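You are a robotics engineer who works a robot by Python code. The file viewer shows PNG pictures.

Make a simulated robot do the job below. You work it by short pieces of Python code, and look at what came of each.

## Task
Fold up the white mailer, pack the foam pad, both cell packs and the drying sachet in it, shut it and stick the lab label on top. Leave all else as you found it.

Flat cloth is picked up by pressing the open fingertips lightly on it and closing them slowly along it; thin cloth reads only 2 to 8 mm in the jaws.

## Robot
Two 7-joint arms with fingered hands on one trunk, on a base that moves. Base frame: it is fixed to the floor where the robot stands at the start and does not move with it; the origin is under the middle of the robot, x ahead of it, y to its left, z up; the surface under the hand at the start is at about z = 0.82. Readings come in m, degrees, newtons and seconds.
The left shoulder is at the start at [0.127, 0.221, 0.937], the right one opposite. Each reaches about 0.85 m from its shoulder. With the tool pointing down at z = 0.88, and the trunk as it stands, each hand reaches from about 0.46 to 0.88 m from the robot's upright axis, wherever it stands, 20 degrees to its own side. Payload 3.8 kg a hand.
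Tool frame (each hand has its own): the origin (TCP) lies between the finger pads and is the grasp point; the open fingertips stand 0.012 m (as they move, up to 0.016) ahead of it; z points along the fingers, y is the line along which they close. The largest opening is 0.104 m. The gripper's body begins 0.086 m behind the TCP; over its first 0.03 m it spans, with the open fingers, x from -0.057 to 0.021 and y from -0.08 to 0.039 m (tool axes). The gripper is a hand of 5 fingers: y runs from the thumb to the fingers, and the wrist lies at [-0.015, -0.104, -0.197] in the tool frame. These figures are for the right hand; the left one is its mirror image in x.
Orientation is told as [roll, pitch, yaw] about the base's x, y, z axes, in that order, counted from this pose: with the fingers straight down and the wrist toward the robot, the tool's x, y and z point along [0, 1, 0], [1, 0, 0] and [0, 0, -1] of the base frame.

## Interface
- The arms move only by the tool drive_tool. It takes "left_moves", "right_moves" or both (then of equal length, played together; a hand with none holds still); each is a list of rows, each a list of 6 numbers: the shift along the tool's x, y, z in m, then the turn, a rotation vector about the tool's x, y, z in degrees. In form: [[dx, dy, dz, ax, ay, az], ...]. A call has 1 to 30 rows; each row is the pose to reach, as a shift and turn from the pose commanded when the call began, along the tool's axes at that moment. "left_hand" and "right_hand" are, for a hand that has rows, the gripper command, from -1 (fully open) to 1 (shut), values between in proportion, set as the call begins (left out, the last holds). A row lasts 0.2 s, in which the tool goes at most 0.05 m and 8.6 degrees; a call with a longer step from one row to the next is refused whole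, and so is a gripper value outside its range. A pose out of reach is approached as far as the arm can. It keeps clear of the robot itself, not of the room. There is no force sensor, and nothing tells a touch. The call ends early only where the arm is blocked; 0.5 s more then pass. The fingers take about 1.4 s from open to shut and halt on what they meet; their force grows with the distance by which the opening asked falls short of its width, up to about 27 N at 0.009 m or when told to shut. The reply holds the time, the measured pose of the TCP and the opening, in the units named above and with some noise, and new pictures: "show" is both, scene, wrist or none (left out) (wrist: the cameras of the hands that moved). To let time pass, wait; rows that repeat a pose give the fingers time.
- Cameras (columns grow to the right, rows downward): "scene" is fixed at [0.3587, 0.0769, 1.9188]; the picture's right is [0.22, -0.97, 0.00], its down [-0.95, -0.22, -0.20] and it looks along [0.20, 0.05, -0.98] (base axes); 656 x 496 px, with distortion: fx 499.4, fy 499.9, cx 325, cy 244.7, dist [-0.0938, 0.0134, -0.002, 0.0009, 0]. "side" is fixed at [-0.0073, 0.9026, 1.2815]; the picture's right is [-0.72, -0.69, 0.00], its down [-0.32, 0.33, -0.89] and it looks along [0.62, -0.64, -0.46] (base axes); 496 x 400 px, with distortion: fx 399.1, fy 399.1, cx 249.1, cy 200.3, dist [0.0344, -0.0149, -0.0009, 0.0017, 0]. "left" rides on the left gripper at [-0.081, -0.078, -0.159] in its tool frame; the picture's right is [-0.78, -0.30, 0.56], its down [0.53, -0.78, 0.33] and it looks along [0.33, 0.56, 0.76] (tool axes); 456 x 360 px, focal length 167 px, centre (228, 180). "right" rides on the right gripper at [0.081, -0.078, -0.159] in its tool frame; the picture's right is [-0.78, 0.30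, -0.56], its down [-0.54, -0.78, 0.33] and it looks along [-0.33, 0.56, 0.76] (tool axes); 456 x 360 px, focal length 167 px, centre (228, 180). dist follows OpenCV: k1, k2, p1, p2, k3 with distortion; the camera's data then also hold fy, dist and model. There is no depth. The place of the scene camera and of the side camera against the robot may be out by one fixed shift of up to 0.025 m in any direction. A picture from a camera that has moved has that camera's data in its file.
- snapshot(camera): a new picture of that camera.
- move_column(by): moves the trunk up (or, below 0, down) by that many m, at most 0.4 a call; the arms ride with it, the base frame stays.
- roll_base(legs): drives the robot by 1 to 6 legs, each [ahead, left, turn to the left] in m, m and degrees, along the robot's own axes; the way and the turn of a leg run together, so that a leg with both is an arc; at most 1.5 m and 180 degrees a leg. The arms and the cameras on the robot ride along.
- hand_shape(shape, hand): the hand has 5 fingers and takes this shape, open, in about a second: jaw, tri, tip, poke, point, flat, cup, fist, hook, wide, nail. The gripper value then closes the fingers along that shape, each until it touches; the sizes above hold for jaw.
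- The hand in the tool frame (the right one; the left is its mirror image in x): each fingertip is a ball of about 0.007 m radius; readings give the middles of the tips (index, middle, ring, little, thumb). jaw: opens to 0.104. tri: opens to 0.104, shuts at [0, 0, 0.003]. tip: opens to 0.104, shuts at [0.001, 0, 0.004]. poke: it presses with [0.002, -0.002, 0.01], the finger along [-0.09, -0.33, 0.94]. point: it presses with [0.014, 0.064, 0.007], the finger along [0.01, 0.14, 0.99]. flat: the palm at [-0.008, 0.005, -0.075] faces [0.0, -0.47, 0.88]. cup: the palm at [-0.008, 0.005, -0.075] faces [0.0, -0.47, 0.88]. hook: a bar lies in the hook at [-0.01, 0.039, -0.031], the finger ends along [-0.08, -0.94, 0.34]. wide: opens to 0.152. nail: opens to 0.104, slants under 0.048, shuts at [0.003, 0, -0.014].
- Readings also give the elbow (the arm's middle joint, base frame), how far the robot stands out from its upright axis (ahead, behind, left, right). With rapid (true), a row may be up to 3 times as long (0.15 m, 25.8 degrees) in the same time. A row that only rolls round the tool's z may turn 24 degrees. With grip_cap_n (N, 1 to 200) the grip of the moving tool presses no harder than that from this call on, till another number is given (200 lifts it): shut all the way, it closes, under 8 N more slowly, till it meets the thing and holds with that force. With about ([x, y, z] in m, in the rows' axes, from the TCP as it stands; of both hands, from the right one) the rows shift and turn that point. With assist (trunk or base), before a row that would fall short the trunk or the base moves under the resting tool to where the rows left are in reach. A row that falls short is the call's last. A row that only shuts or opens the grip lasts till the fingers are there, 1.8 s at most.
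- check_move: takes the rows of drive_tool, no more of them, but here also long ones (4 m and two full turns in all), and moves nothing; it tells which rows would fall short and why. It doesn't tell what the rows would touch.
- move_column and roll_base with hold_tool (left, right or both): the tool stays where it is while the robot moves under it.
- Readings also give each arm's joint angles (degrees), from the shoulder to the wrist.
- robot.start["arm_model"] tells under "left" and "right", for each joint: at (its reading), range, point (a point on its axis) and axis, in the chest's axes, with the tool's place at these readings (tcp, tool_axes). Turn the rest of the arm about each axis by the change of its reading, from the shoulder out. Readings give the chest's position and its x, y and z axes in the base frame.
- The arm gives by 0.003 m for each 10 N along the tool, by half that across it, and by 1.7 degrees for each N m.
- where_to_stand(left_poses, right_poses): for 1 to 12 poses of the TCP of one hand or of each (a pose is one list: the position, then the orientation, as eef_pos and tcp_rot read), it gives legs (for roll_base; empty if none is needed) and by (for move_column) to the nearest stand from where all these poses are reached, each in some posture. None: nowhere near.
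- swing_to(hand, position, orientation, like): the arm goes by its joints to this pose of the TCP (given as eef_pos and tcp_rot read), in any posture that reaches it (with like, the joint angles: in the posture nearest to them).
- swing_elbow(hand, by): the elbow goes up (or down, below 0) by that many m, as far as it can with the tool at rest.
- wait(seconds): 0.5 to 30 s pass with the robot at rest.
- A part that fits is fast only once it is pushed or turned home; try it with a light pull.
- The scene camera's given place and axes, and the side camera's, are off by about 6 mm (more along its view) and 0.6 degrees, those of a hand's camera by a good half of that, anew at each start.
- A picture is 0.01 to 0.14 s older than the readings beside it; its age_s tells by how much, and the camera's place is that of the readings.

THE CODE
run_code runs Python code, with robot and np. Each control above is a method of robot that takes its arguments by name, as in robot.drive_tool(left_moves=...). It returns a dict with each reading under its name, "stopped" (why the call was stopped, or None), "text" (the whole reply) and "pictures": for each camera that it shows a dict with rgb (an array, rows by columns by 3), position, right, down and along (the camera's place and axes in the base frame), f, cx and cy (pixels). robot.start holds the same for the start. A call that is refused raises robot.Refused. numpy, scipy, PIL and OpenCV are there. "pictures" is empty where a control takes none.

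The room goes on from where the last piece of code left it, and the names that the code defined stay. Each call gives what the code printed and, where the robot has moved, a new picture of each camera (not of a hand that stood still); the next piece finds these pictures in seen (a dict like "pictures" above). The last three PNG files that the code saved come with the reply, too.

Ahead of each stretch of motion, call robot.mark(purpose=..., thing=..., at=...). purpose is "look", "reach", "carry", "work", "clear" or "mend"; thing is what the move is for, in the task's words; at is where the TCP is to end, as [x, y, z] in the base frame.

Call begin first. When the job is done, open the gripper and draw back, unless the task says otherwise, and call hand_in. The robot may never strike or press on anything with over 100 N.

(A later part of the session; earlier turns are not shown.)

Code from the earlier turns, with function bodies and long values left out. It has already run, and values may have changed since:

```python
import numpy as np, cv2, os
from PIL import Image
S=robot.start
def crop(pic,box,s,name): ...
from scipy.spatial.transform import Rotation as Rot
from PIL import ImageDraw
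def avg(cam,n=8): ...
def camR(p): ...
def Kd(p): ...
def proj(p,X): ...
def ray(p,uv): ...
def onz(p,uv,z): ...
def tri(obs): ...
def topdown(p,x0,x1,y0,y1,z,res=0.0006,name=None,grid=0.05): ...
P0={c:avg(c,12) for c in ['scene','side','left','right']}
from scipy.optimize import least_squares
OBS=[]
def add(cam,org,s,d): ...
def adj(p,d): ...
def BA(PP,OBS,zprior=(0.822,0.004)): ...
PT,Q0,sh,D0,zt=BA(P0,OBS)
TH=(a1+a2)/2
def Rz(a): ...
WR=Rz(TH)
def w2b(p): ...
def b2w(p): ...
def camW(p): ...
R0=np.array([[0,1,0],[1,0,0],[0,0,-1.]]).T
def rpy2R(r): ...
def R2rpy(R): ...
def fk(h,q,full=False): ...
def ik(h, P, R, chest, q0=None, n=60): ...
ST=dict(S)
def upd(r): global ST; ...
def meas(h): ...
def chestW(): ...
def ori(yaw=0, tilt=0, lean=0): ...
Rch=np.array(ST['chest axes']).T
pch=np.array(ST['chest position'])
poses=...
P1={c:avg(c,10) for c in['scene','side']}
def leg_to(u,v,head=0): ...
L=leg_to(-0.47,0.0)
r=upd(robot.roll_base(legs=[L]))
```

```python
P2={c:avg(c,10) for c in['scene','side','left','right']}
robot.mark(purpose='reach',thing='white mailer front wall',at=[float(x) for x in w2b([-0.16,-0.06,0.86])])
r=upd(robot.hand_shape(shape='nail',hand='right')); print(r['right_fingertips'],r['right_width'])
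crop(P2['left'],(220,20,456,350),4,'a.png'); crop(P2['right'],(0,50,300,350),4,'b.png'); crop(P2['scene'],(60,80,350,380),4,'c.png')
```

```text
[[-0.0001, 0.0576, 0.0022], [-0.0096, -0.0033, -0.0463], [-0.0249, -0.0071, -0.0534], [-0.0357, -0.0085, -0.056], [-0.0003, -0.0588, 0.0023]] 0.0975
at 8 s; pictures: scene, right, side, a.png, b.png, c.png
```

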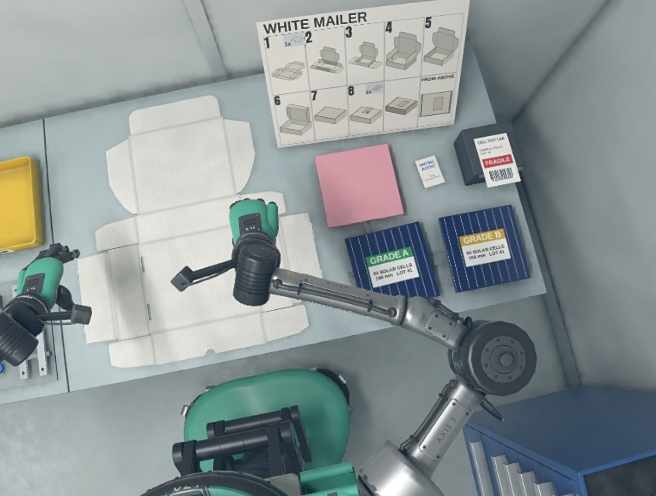

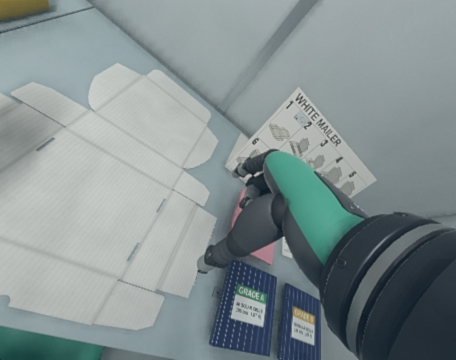

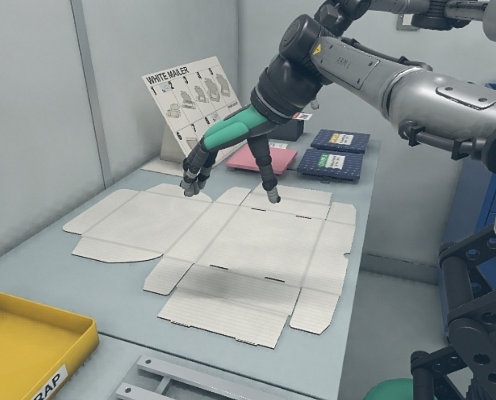

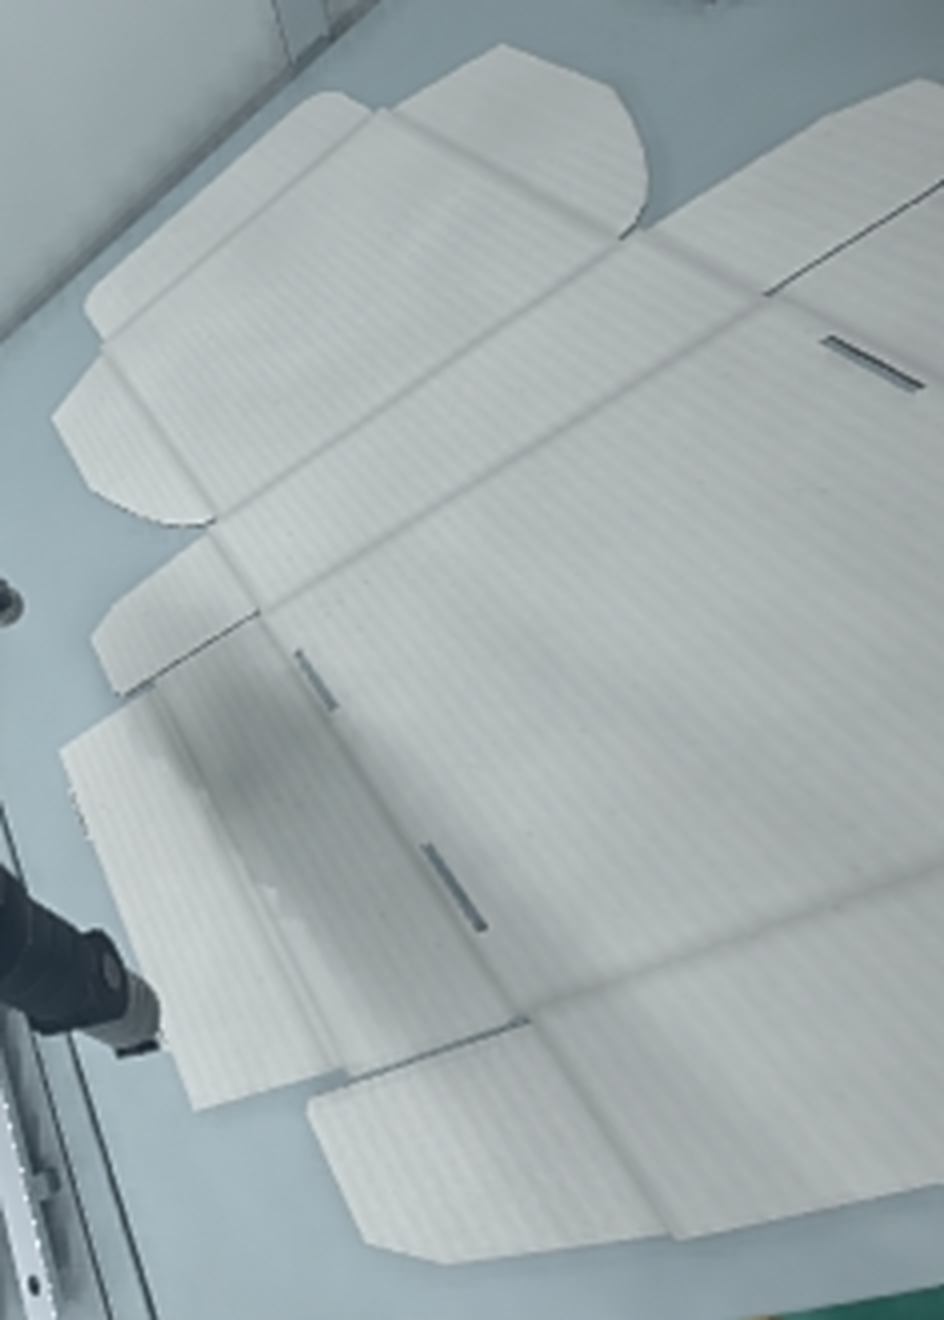

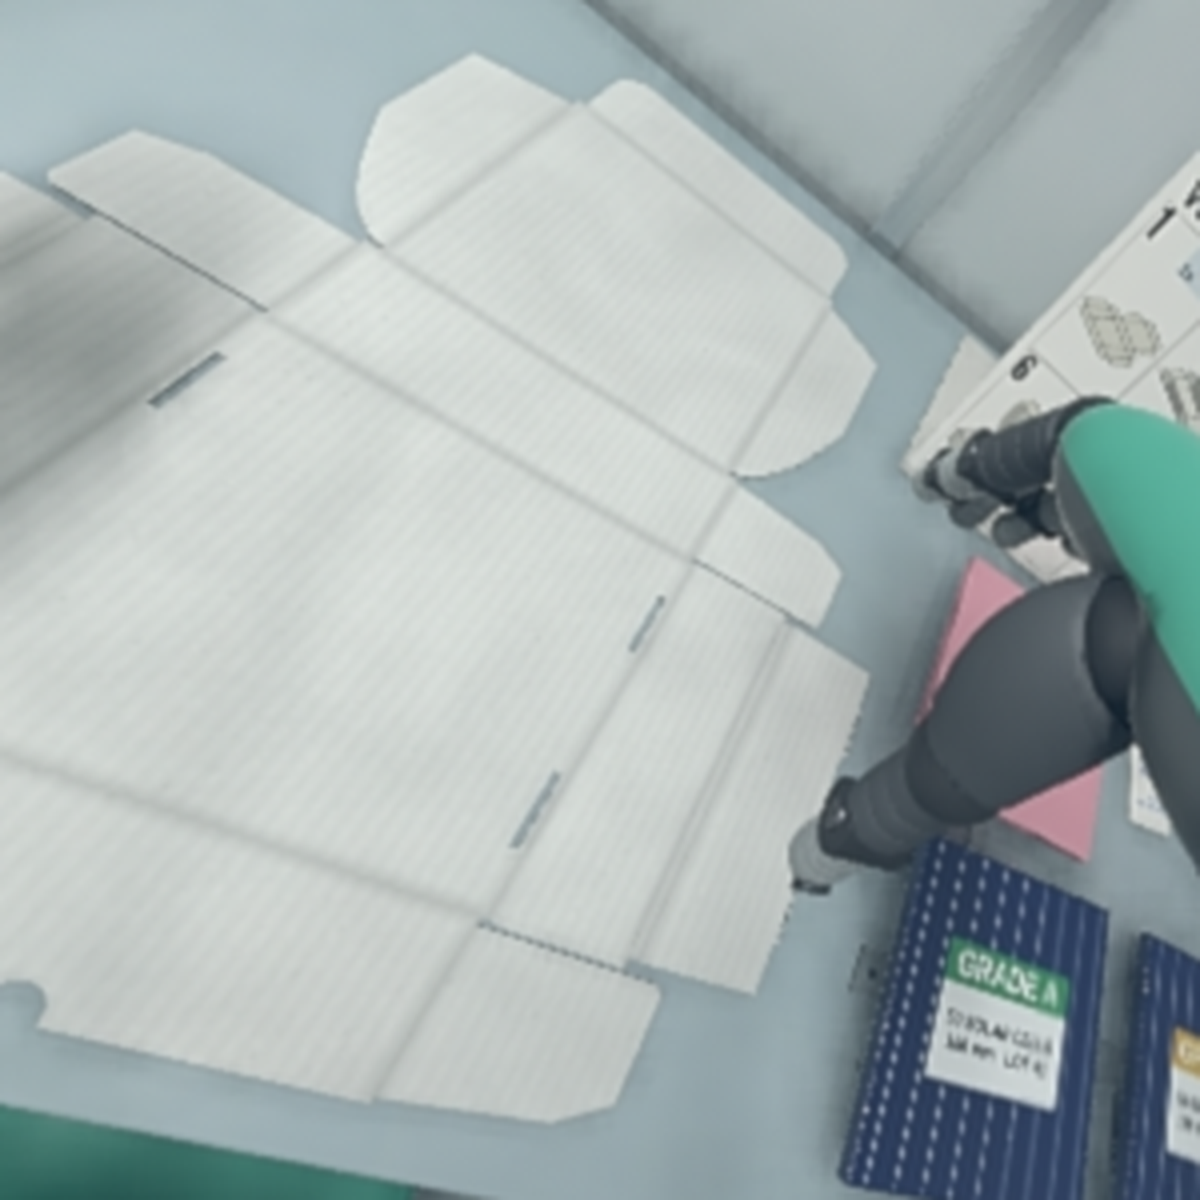

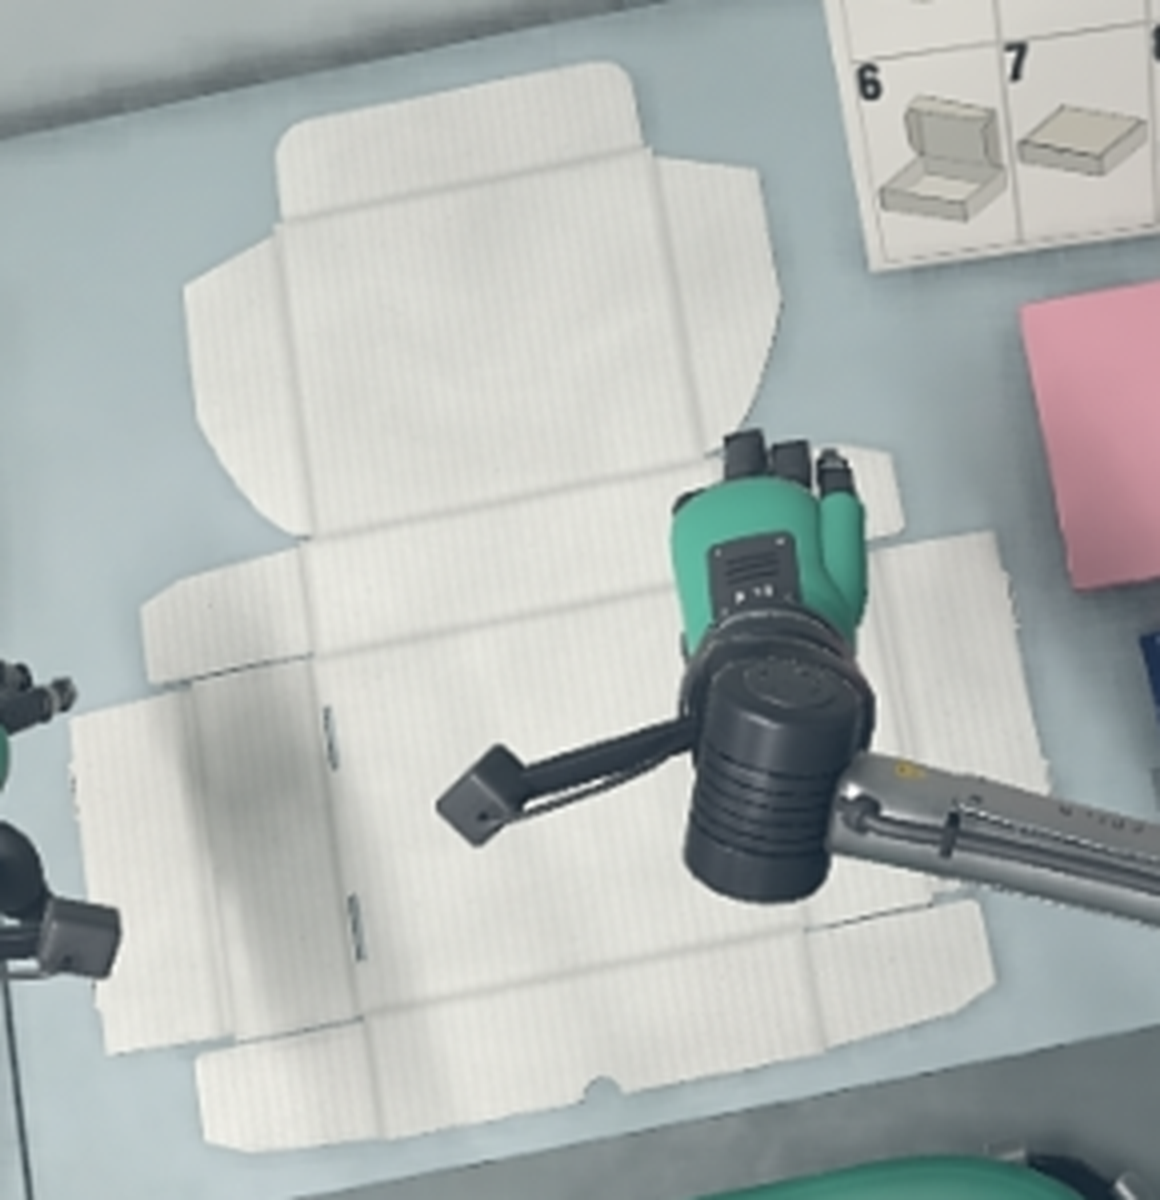

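```python
add('left2',(220,20),4,dict(mRD0=(502,44),mRD1=(611,86),mLD0=(51,417),mLD1=(90,488),mBR=(766,294),mBL=(258,612),mSRB0=(826,339),mSRB1=(921,388),mSLB0=(299,652),mSLB1=(335,710),mSLF0=(426,845),mSLF1=(483,930),mFL=(528,1019),mLIF=(59,751),mLIN=(196,1111),mFLT=(676,1239),mEFL=(367,1244),mEBL=(91,638),mEBR=(919,79)))
add('right2',(0,50),4,dict(mLD0=(474,53),mLD1=(382,105),mRD0=(877,367),mRD1=(843,435),mBL=(268,311),mBR=(693,560),mSLB0=(221,356),mSLB1=(152,405),mSRB0=(662,597),mSRB1=(633,651),mSRF0=(556,773),mSRF1=(515,847),mFR=(479,923),mFRT=(374,1101),mRIF=(868,673),mRIN=(754,994),mEBL=(134,130),mEBR=(842,575),mEFR=(614,1106),aTL=(951,936),aTR=(1068,978),aBR=(1056,1111),aBL=(925,1072),AFR=(1108,911),BFL=(1144,932),fFL=(974,557),fNR=(1088,858)))
add('scene',(60,80),4,dict(mFL=(363,1018),mFR=(806,930),mEFL=(205,1141),mEFR=(996,982),mEBL=(141,607),mEBR=(891,453),mSLF0=(352,895),mSLF1=(360,960)))
def adjc(p,d):
    # d: shift and turn in the camera's own axes
    q=dict(p); R=camR(p); q['position']=np.array(p['position'])+R.T@d[:3]
    q['right'],q['down'],q['along']=Rot.from_rotvec(d[3:6]).as_matrix()@R; return q
def base(c): return c.rstrip('0123456789')
def BA2(PP,OBS,zprior=(0.822,0.004)):
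    names=sorted({k for c,k,uv in OBS}); cams=list(PP); G=['scene','side','left','right']
    X0=np.array([PT[n] if n in PT else onz(PP[[c for c,k,uv in OBS if k==n][0]],[uv for c,k,uv in OBS if k==n][0],.824)[0] for n in names])
    ex=[c for c in cams if base(c) in('left','right')]; ne=len(ex)
    def un(x):
        sh=x[:3]; zt=x[3]; D=x[4:28].reshape(4,6); E=x[28:28+6*ne].reshape(ne,6); X=x[28+6*ne:].reshape(-1,3); Q={}
        for c in cams:
            q=adjc(PP[c],D[G.index(base(c))]+(E[ex.index(c)] if c in ex else 0))
            if c not in ex: q['position']=q['position']+sh
            Q[c]=q
        return sh,zt,D,E,X,Q
    idx={c:([names.index(k) for cc,k,uv in OBS if cc==c],np.array([uv for cc,k,uv in OBS if cc==c])) for c in cams}
    mm=[j for j,n in enumerate(names) if n[0]=='m']
    def f(x):
        sh,zt,D,E,X,Q=un(x); r=[sh/0.012,[(zt-zprior[0])/zprior[1]],(E[:,:3]/.0005).ravel(),(E[:,3:]/np.radians(.06)).ravel()]
        for i in range(4): r+=[D[i,:3]/np.array([.004,.004,.008])/(1 if i<2 else .6),D[i,3:]/np.radians(.4 if i<2 else .25)]
        for c in cams: r.append(((proj(Q[c],X[idx[c][0]])-idx[c][1])/0.3).ravel())
        r.append((X[mm,2]-zt)/.0005); r.append((X-X0).ravel()/1.)
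        return np.concatenate(r)
    s=least_squares(f,np.r_[0,0,0,.822,np.zeros(24+6*ne),X0.ravel()],loss='soft_l1',f_scale=2,x_scale='jac')
    sh,zt,D,E,X,Q=un(s.x); cov=np.linalg.pinv(s.jac.T@s.jac)
    print('shift',sh.round(4),'zt',zt,'+-',np.sqrt(cov[3,3]))
    for i,c in enumerate(G): print(c,D[i,:3].round(4),np.degrees(D[i,3:]).round(2))
    for c in cams: print(c,'rms',np.sqrt(np.mean((proj(Q[c],X[idx[c][0]])-idx[c][1])**2)).round(2))
    return dict(zip(names,X)),sh,dict(zip(G,D)),zt
PP=dict(P0,left2=P2['left'],right2=P2['right'])
PT2,SH,DC,ZB=BA2(PP,OBS)
def cal(cam,p):
    q=adjc(p,DC[cam])
    if cam in('scene','side'): q['position']=q['position']+SH
    return camW(q)
for k,v in PT2.items(): print(k,b2w(v).round(4),end='; ')
```

```text
shift [-0.0118  0.0001 -0.0078] zt 0.822649315112842 +- 0.0028616867692788563
scene [ 0.0043  0.0026 -0.0013] [-0.43  0.02  0.17]
side [-0.0036  0.0019 -0.0102] [ 0.22 -0.09  0.32]
left [-0.0017  0.0015  0.0108] [-0.03 -0.09 -0.18]
right [ 0.0015  0.0023 -0.0053] [-0.26 -0.18  0.12]
scene rms 0.27
side rms 0.31
left rms 0.26
right rms 0.25
left2 rms 0.17
right2 rms 0.28
AFL [ 0.0159 -0.3275  0.8484]; AFR [ 0.0231 -0.4964  0.8481]; ANL [-0.1517 -0.3334  0.8491]; ANR [-0.1456 -0.5018  0.8476]; BFL [ 0.0222 -0.5434  0.8422]; BFR [ 0.0185 -0.71    0.8482]; BNL [-0.1463 -0.5397  0.8424]; BNR [-0.1501 -0.7046  0.8521]; aBL [-0.1008 -0.365   0.8502]; aBR [-0.0969 -0.4669  0.8502]; aTL [-0.032  -0.3629  0.8482]; aTR [-0.0274 -0.4644  0.8488]; bBR [-0.1003 -0.6738  0.8517]; bTL [-0.03   -0.5747  0.8505]; bTR [-0.0328 -0.6715  0.861 ]; fFL [ 0.2173 -0.3016  0.849 ]; fFR [ 0.2146 -0.4697  0.8511]; fNL [ 0.048  -0.2997  0.8529]; fNR [ 0.0473 -0.4671  0.8495]; gBL [ 0.2655 -0.2229  0.8264]; gBR [ 0.2417 -0.6413  0.8264]; gTL [ 0.4173 -0.2317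  1.0846]; gTR [ 0.3914 -0.6515  1.086 ]; lFL [ 0.1706 -0.65    0.8952]; lFR [ 0.1681 -0.7222  0.9012]; lNL [ 0.0566 -0.6513  0.8904]; lNR [ 0.0545 -0.724   0.8987]; mBL [0.1072 0.13   0.8227]; mBR [ 0.107  -0.1173  0.8227]; mEBL [0.1555 0.2261 0.8228]; mEBR [ 0.1556 -0.2135  0.8225]; mEFL [-0.1494  0.2258  0.8227]; mEFR [-0.1497 -0.2135  0.8228]; mFL [-0.1003  0.1297  0.8228]; mFLT [-0.1667  0.129   0.8228]; mFR [-0.1007 -0.1176  0.8226]; mFRT [-0.1664 -0.1172  0.8227]; mHL [0.175  0.1253 0.8226]; mHR [ 0.1759 -0.1142  0.8222]; mLD0 [0.3464 0.1809 0.8226]; mLD1 [0.2619 0.1809 0.8228]; mLIF [0.0996 0.2751 0.8224]; mLIN [-0.0924  0.275   0.8221]; mLidL [0.3717 0.1208 0.8233]; mLidR [ 0.3729 -0.107   0.8224]; mRD0 [ 0.3454 -0.1682  0.8224]; mRD1 [ 0.2616 -0.1687  0.8225]; mRIF [ 0.0998 -0.2619  0.8222]; mRIN [-0.0925 -0.2619  0.8225]; mSLB0 [0.0759 0.1252 0.8225]; mSLB1 [0.0393 0.1259 0.8232]; mSLF0 [-0.032   0.1258  0.8227]; mSLF1 [-0.0687  0.1256  0.8228]; mSRB0 [ 0.0755 -0.1131  0.8227]; mSRB1 [ 0.0393 -0.114   0.8229]; mSRF0 [-0.0328 -0.1127  0.8226]; mSRF1 [-0.0688 -0.1129  0.8228]; sFL [ 0.1697 -0.5285  0.8259]; sFR [ 0.1725 -0.5745  0.8302]; sNL [ 0.1014 -0.5357  0.8239]; sNR [ 0.1068 -0.584   0.8253];
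at 8 s; pictures: none, as the robot has not moved
```

```python
from scipy.spatial.transform import Slerp
WO=w2b([0.0033,0.0062,0])
CMD={h:meas(h) for h in('left','right')}
def gv(w): return float(np.clip(1-2*w/0.104,-1,1))
def seg(a,b,v=0.04,w=7.5,n=None):
    (p0,r0),(p1,r1)=a,b; p1=np.asarray(p1,float)
    rv=Rot.from_matrix(r1@r0.T).as_rotvec()
    if n is None: n=max(1,int(np.ceil(max(np.linalg.norm(p1-p0)/v,np.degrees(np.linalg.norm(rv))/w)-1e-6)))
    return [(p0+(p1-p0)*t,Rot.from_rotvec(rv*t).as_matrix()@r0) for t in np.arange(1,n+1)/n]
def path(h,*wps,start=None):
    out=[]; cur=start or CMD[h]
    for wp in wps:
        p,R=wp[0],wp[1]; R=cur[1] if R is None else R
        out+=seg(cur,(np.asarray(p,float),R),*wp[2:]); cur=out[-1]
    return out
def smooth(h,pl,k=1,start=None):
    # round the corners of a path, ends fixed
    L=[start or CMD[h]]+list(pl)
    for _ in range(k):
        M=[L[0]]
        for i in range(1,len(L)-1):
            rv=(Rot.from_matrix(L[i-1][1]@L[i][1].T).as_rotvec()+Rot.from_matrix(L[i+1][1]@L[i][1].T).as_rotvec())/4
            M.append(((L[i-1][0]+2*L[i][0]+L[i+1][0])/4,Rot.from_rotvec(rv).as_matrix()@L[i][1]))
        L=M+[L[-1]]
    return L[1:]
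def stretch(h,pl,n):
    L=[CMD[h]]+list(pl); out=[]
    for t in np.arange(1,n+1)/n*len(pl):
        i=min(int(t),len(pl)-1); f=t-i
        rv=Rot.from_matrix(L[i+1][1]@L[i][1].T).as_rotvec()
        out.append((L[i][0]+(L[i+1][0]-L[i][0])*f,Rot.from_rotvec(rv*f).as_matrix()@L[i][1]))
    return out
def rows(h,pl):
    p0,r0=CMD[h]
    return [[float(x) for x in np.r_[r0.T@(p-p0),np.degrees(Rot.from_matrix(r0.T@r).as_rotvec())]] for p,r in pl]
def chk(left=None,right=None):
    for h,pl in(('left',left),('right',right)):
        if pl:
            pl=pl if len(pl)<=30 else [pl[int(i)] for i in np.linspace(0,len(pl)-1,30)]
            print(h,robot.check_move(**{h+'_moves':rows(h,pl)})['text'])
def tips(h):
    p,R=meas(h); return p+np.array(ST[h+'_fingertips'])@R.T
def report(hs=('left','right')):
    for h in hs:
        p,R=meas(h); print(h,'at',p.round(4),'off mm',((p-CMD[h][0])*1000).round(1),'deg',np.degrees(Rot.from_matrix(R@CMD[h][1].T).as_rotvec()).round(1),'w',ST[h+'_width'],'q',ST[h+'_joint angles'],'elb',b2w(ST[h+'_elbow']).round(2))
        print('   tips tool',ST[h+'_fingertips'][0],ST[h+'_fingertips'][4],'W',tips(h)[[0,4]].round(4).tolist())
def go(left=None,right=None,lh=None,rh=None,quiet=False,**kw):
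    pls={h:list(pl) for h,pl in(('left',left),('right',right)) if pl}
    n=max(len(p) for p in pls.values())
    for h in pls: pls[h]+=[pls[h][-1]]*(n-len(pls[h]))
    for i in range(0,n,30):
        a=dict(kw)
        for h in pls: a[h+'_moves']=rows(h,pls[h][i:i+30])
        if i==0:
            if lh is not None: a['left_hand']=lh
            if rh is not None: a['right_hand']=rh
        r=upd(robot.drive_tool(**a))
        if r['stopped']:
            print('STOPPED',r['stopped']); print(r['text'])
            for h in pls: CMD[h]=meas(h)
            return False
        for h in pls: CMD[h]=pls[h][i:i+30][-1]
    if not quiet: print('t',ST['time']); report(tuple(pls))
    return True
def mark(purpose,thing,p): robot.mark(purpose=purpose,thing=thing,at=[round(float(x),4) for x in w2b(p)])
def shot(cam,n=4): return cal(cam,avg(cam,n))
pl=smooth('left',path('left',((0.0,0.075,0.90),ori(-60),.04),((0.0,0.065,0.845),None,.025)))
pr=smooth('right',path('right',((-0.155,-0.06,0.92),ori(0,25),.035),((-0.165,-0.06,0.855),None,.025)))
print(len(pl),len(pr)); chk(pl,pr)
```

```text
11 10
left every row is in reach
left fingertips at the last pose, as now bent (base frame): [[0.452, 0.404, 0.842], [0.463, 0.417, 0.841], [0.474, 0.43, 0.845], [0.48, 0.444, 0.864], [0.36, 0.476, 0.843]]
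right every row is in reach
right fingertips at the last pose, as now bent (base frame): [[0.361, 0.281, 0.877], [0.296, 0.241, 0.895], [0.296, 0.224, 0.901], [0.297, 0.212, 0.907], [0.264, 0.236, 0.827]]
at 10 s; pictures: scene, side
```

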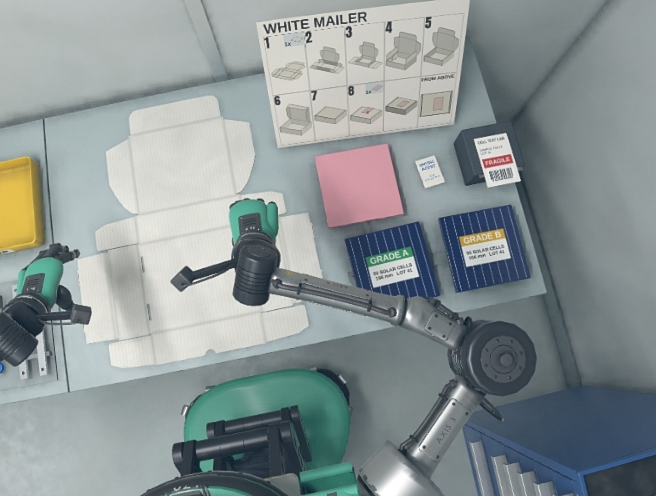

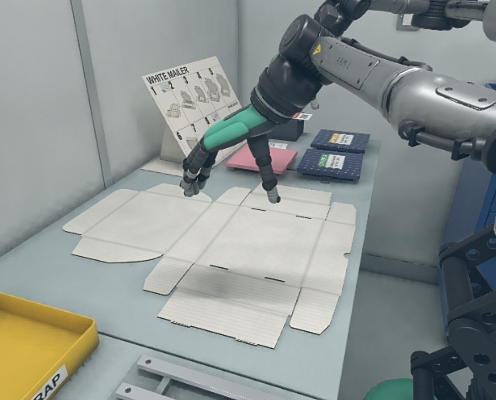

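```python
mark('reach','white mailer: floor panel and front wall edge',pr[-1][0])
go(stretch('left',pl,12),stretch('right',pr,12),lh=gv(0.06),rh=gv(0.04))
print(ST['left_fingertips'],ST['right_fingertips'])
pR=shot('right',8); pS=shot('side',8); pL=shot('left',8)
crop(pR,(140,130,290,280),7,'a.png'); crop(pS,(230,130,420,300),6,'b.png'); crop(pL,(150,60,456,360),3.5,'c.png')
```

```text
t 12.8
left at [-0.0009  0.0672  0.8431] off mm [-0.9  2.2 -1.9] deg [ 0.3  0.3 -0.1] w 0.0599 q [68.3, 46.1, -90.1, 97.4, 75.5, -38.2, -8.9] elb [-0.24  0.4   1.14]
   tips tool [-0.0059, 0.0368, 0.0046] [-0.0002, -0.0378, 0.0034] W [[0.0123, 0.0323, 0.8383], [-0.0199, 0.0999, 0.84]]
right at [-0.1657 -0.0598  0.8541] off mm [-0.7  0.2 -0.9] deg [-0.2 -0.2  0. ] w 0.0401 q [61.0, 34.4, -121.0, 131.9, -21.7, -102.5, 111.8] elb [-0.24 -0.38  1.09]
   tips tool [0.0016, 0.0268, -0.0141] [0.0012, -0.0276, -0.0154] W [[-0.1475, -0.0581, 0.8783], [-0.1973, -0.0586, 0.8563]]
[[-0.0059, 0.0368, 0.0046], [0.0108, 0.0372, 0.0042], [0.0269, 0.0374, 0.0003], [0.0418, 0.04, -0.0115], [-0.0002, -0.0378, 0.0034]] [[0.0016, 0.0268, -0.0141], [-0.0091, -0.004, -0.0464], [-0.0252, -0.0074, -0.0553], [-0.0361, -0.0079, -0.0622], [0.0012, -0.0276, -0.0154]]
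at 13 s; pictures: scene, right, left, side, a.png, b.png, c.png
```

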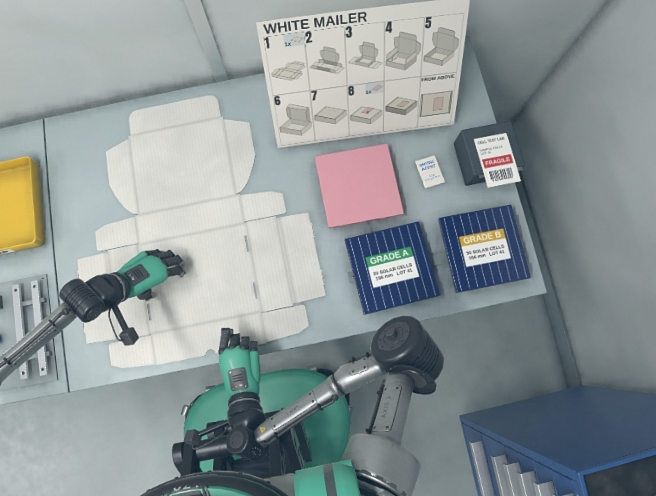

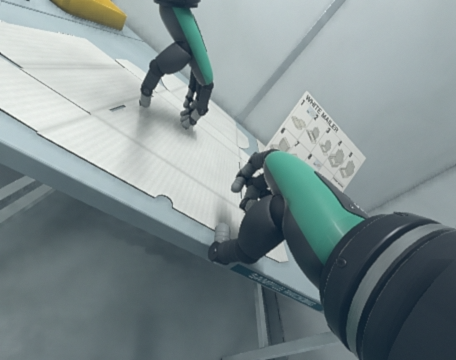

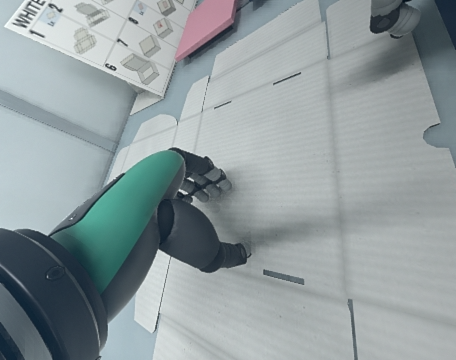

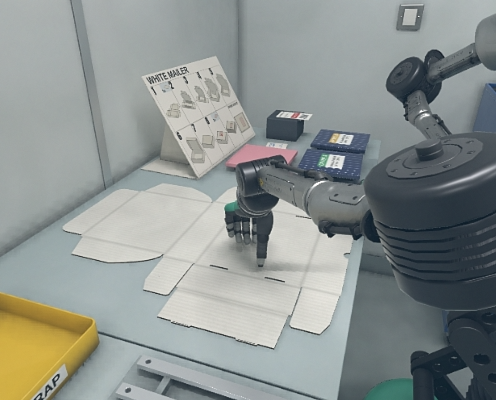

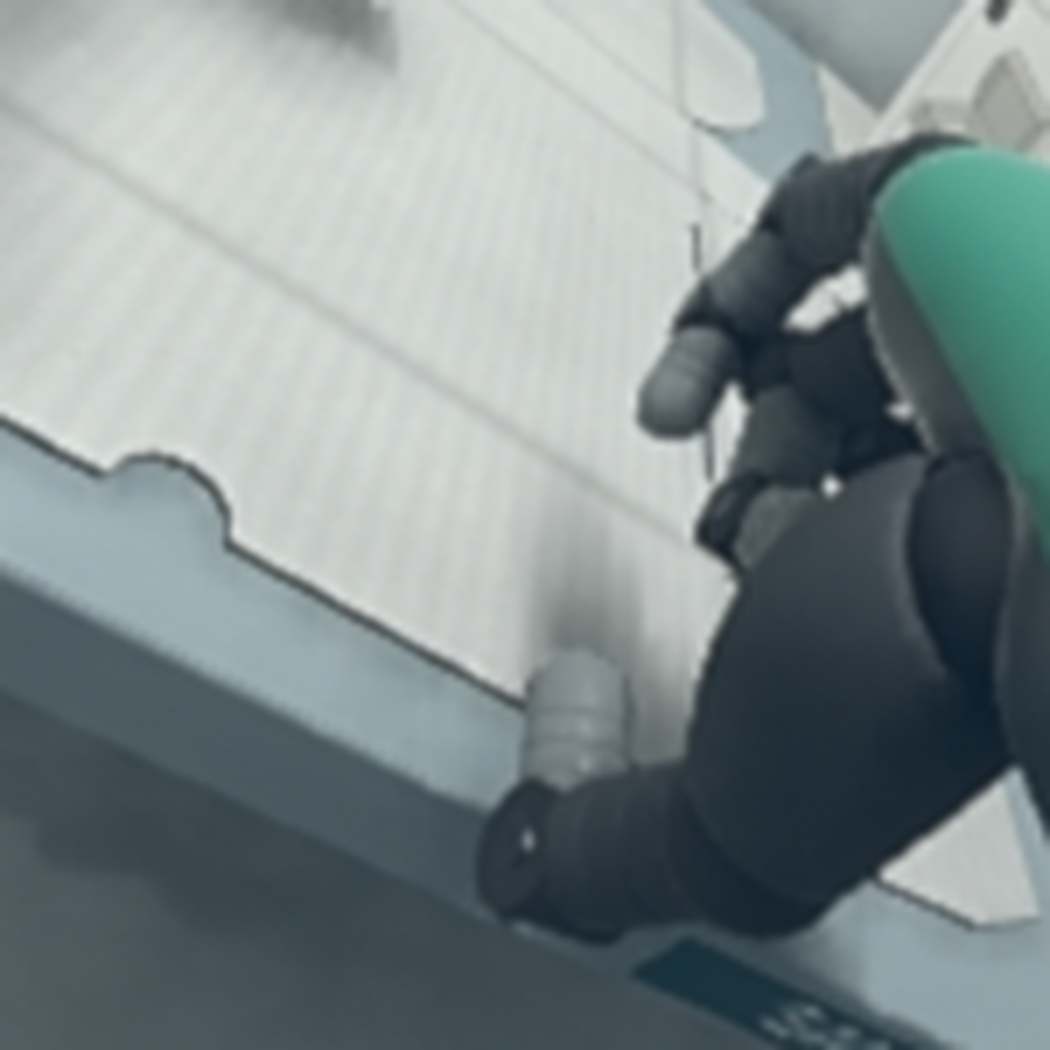

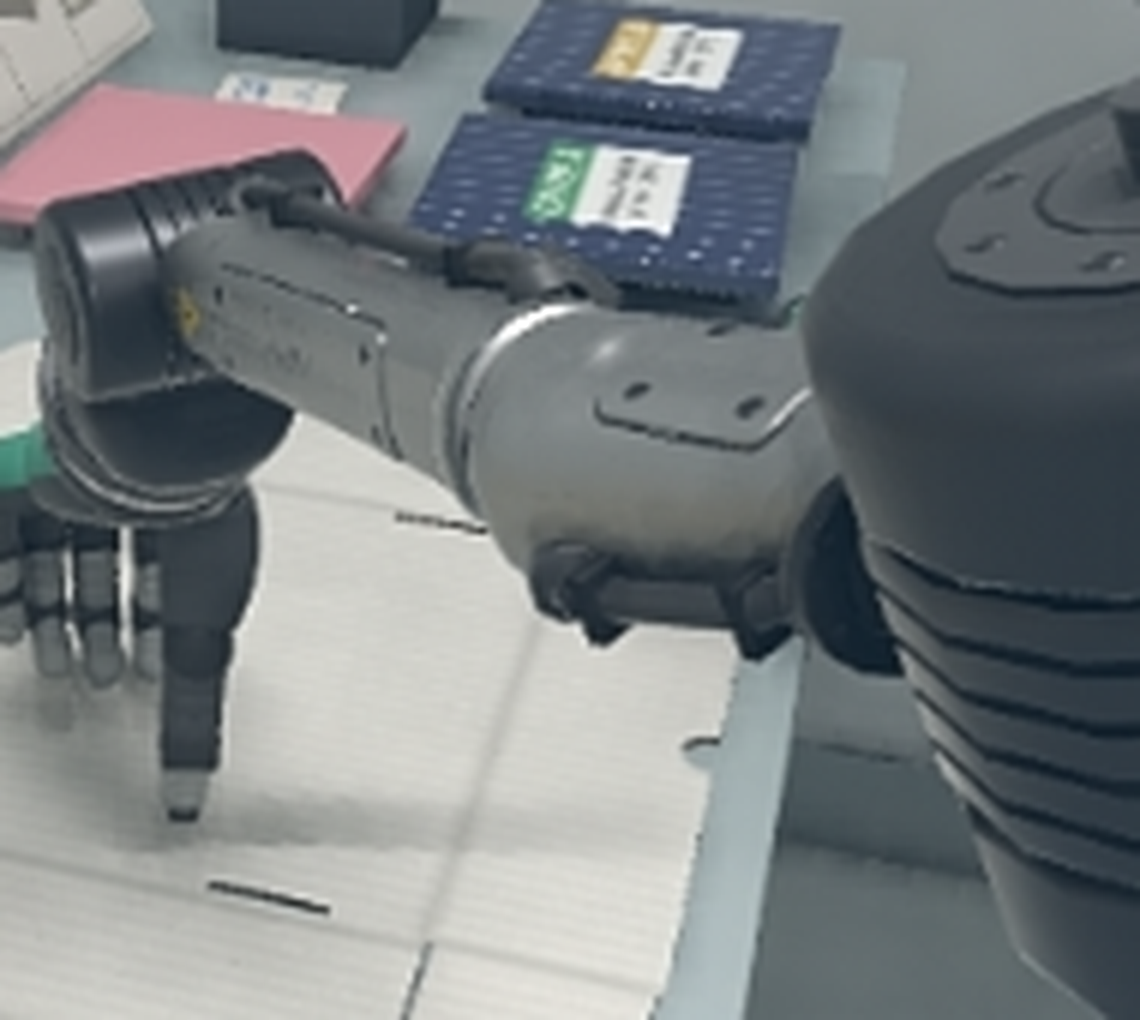

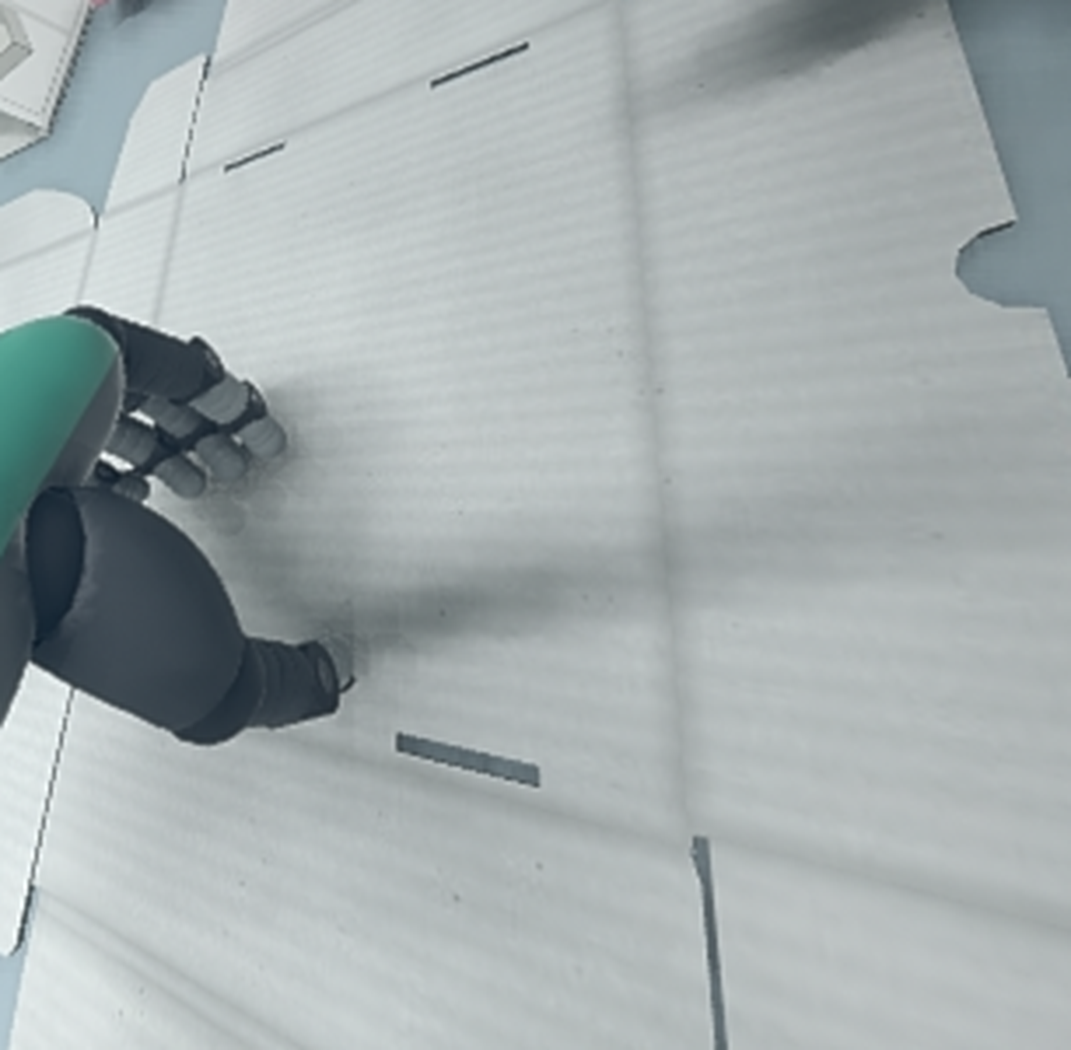

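```python
def camT(p,h):
    P,R=meas(h); q=dict(p); q['position']=R.T@(p['position']-P)
    for k in('right','down','along'): q[k]=R.T@np.array(p[k])
    return q
def onplane(p,uv,n,d):
    v=ray(p,uv); n=np.asarray(n,float); t=(d-p['position']@n)/(v@n); return p['position']+v*t[:,None]
pT=camT(pR,'right')
print('tip px',(proj(pT,[ST['right_fingertips'][4],ST['right_fingertips'][0]])+.5-[140,130])*7)
for n,uv,x in [('thumb tip',(577,700),.001),('thumb IP disc',(520,845),.011),('thumb IP mid',(560,865),.001),('idx tip',(675,402),.0016),('idx DIP',(712,312),.003),('idx PIP',(790,205),.005)]:
    print(n,onplane(pT,(140+uv[0]/7-.5,130+uv[1]/7-.5),[1,0,0],x).round(4))
# view rectified onto the tool's y-z plane
def rect(p,o,a,b,ra,rb,res,name,grid=0.01):
    A,B=np.meshgrid(np.arange(ra[0],ra[1],res),np.arange(rb[0],rb[1],res))
    X=np.asarray(o,float)+A[...,None]*np.asarray(a,float)+B[...,None]*np.asarray(b,float)
    uv=proj(p,X.reshape(-1,3)).reshape(A.shape+(2,)).astype(np.float32)
    I=Image.fromarray(cv2.remap(p['rgb'],uv[...,0],uv[...,1],cv2.INTER_CUBIC)); D=ImageDraw.Draw(I)
    for x in np.arange(np.ceil(ra[0]/grid)*grid,ra[1],grid):
        D.text(((x-ra[0])/res,2),'%.2f'%x,fill=(255,0,0))
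        for y in np.arange(np.ceil(rb[0]/grid)*grid,rb[1],grid):
            c,r=(x-ra[0])/res,(y-rb[0])/res; D.line([c-2,r,c+2,r],fill=(255,0,0)); D.line([c,r-2,c,r+2],fill=(255,0,0))
    for y in np.arange(np.ceil(rb[0]/grid)*grid,rb[1],grid): D.text((2,(y-rb[0])/res),'%.2f'%y,fill=(255,0,0))
    I.save(name)
rect(pT,[.001,0,0],[0,1,0],[0,0,1],(-.08,.07),(-.09,.03),.00015,'a.png')
crop(pL,(350,0,440,60),12,'b.png')
```

```text
tip px [[569.51438061 687.73454488]
 [664.96723093 392.794072  ]]
thumb tip [[ 0.001  -0.0298 -0.0184]]
thumb IP disc [[ 0.011  -0.0544 -0.0354]]
thumb IP mid [[ 0.001  -0.0529 -0.0282]]
idx tip [[ 0.0016  0.0231 -0.0187]]
idx DIP [[ 0.003   0.0397 -0.0236]]
idx PIP [[ 0.005   0.0533 -0.0414]]
at 13 s; pictures: a.png, b.png
```

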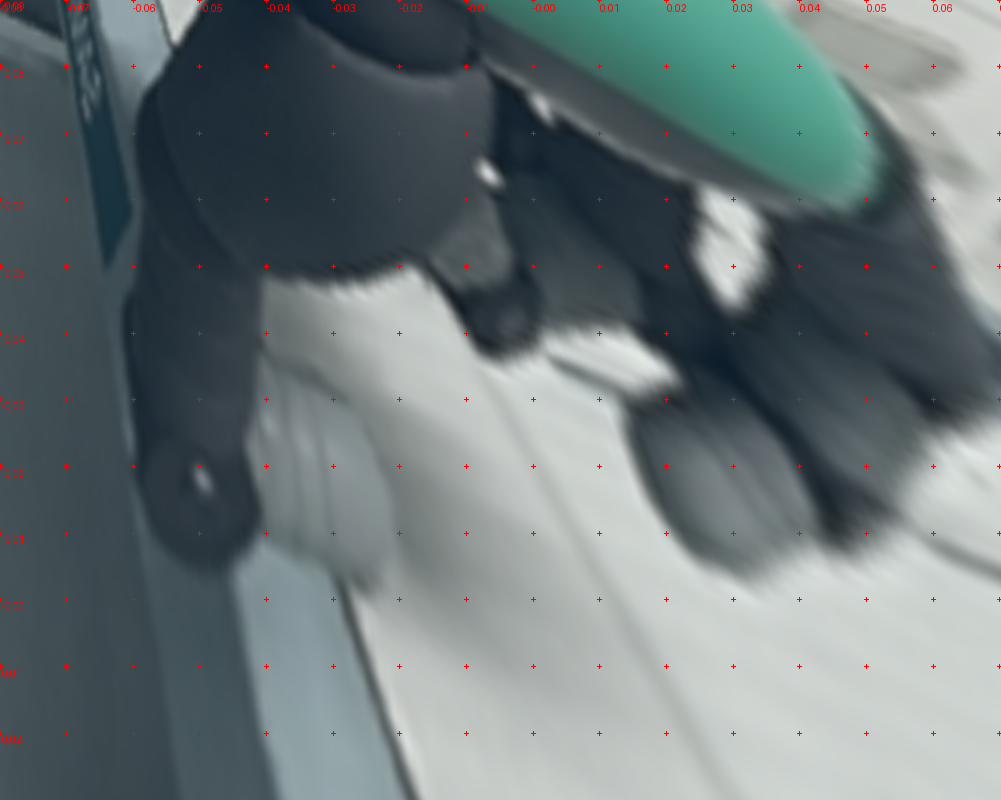

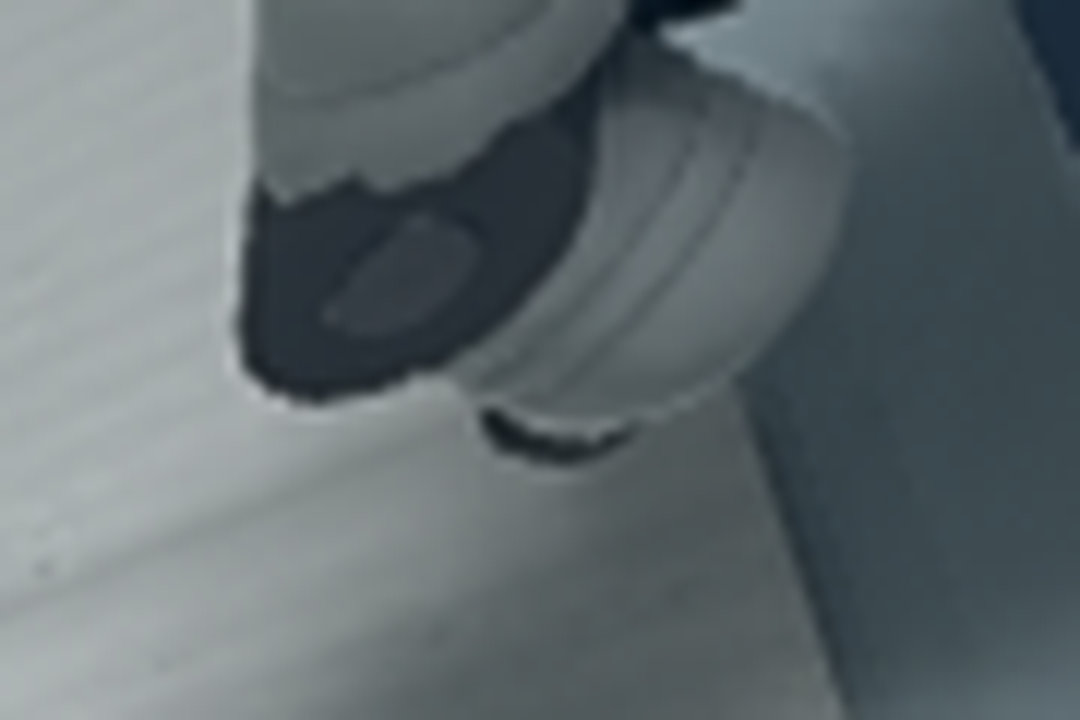

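```python
CMD['left']=(CMD['left'][0]+np.array([-.7,1.8,-1.5])/1e3,CMD['left'][1]); CMD['right']=(CMD['right'][0]+np.array([-.4,0,-.5])/1e3,CMD['right'][1])
NAIL=np.array([.001,-.024,-.005])
def at(pt,R,off): return (np.asarray(pt,float)-R@np.asarray(off,float),R)
Rn=ori(0,14)
pl=path('left',((0,.066,.8315),None,.003))
pr=path('right',at((-.179,-.06,.828),Rn,NAIL)+(.01,4),at((-.179,-.06,.8185),Rn,NAIL)+(.003,))
mark('reach','white mailer: front wall edge',pr[-1][0])
go(pl,pr)
p,R=meas('right'); print('nail',p+R@NAIL); print(ST['left_fingertips'])
pR=shot('right',6); pL=shot('left',6)
crop(pR,(180,180,270,270),10,'a.png'); crop(pL,(300,0,456,100),8,'b.png')
```

```text
t 14.5
left at [-0.0009  0.0647  0.8343] off mm [-0.9 -1.3  2.8] deg [-0.1 -0.1  0.1] w 0.0595 q [67.2, 45.4, -90.2, 96.1, 75.2, -36.8, -9.7] elb [-0.24  0.4   1.14]
   tips tool [-0.0064, 0.0363, 0.0043] [-0.0002, -0.0378, 0.0034] W [[0.0117, 0.03, 0.8301], [-0.0201, 0.0973, 0.8308]]
right at [-0.1566 -0.0606  0.8192] off mm [-2.1  0.4 -0.3] deg [-0.   0.2  0.1] w 0.0402 q [60.7, 36.9, -115.3, 128.1, -8.8, -91.3, 109.8] elb [-0.25 -0.38  1.09]
   tips tool [0.0016, 0.0268, -0.0141] [0.0012, -0.0276, -0.0154] W [[-0.134, -0.0589, 0.8393], [-0.1871, -0.0594, 0.8276]]
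nail [-0.18114234 -0.05961149  0.81833087]
[[-0.0064, 0.0363, 0.0043], [0.0108, 0.0372, 0.0042], [0.0269, 0.0374, 0.0003], [0.0418, 0.04, -0.0115], [-0.0002, -0.0378, 0.0034]]
at 15 s; pictures: scene, right, left, side, a.png, b.png
```

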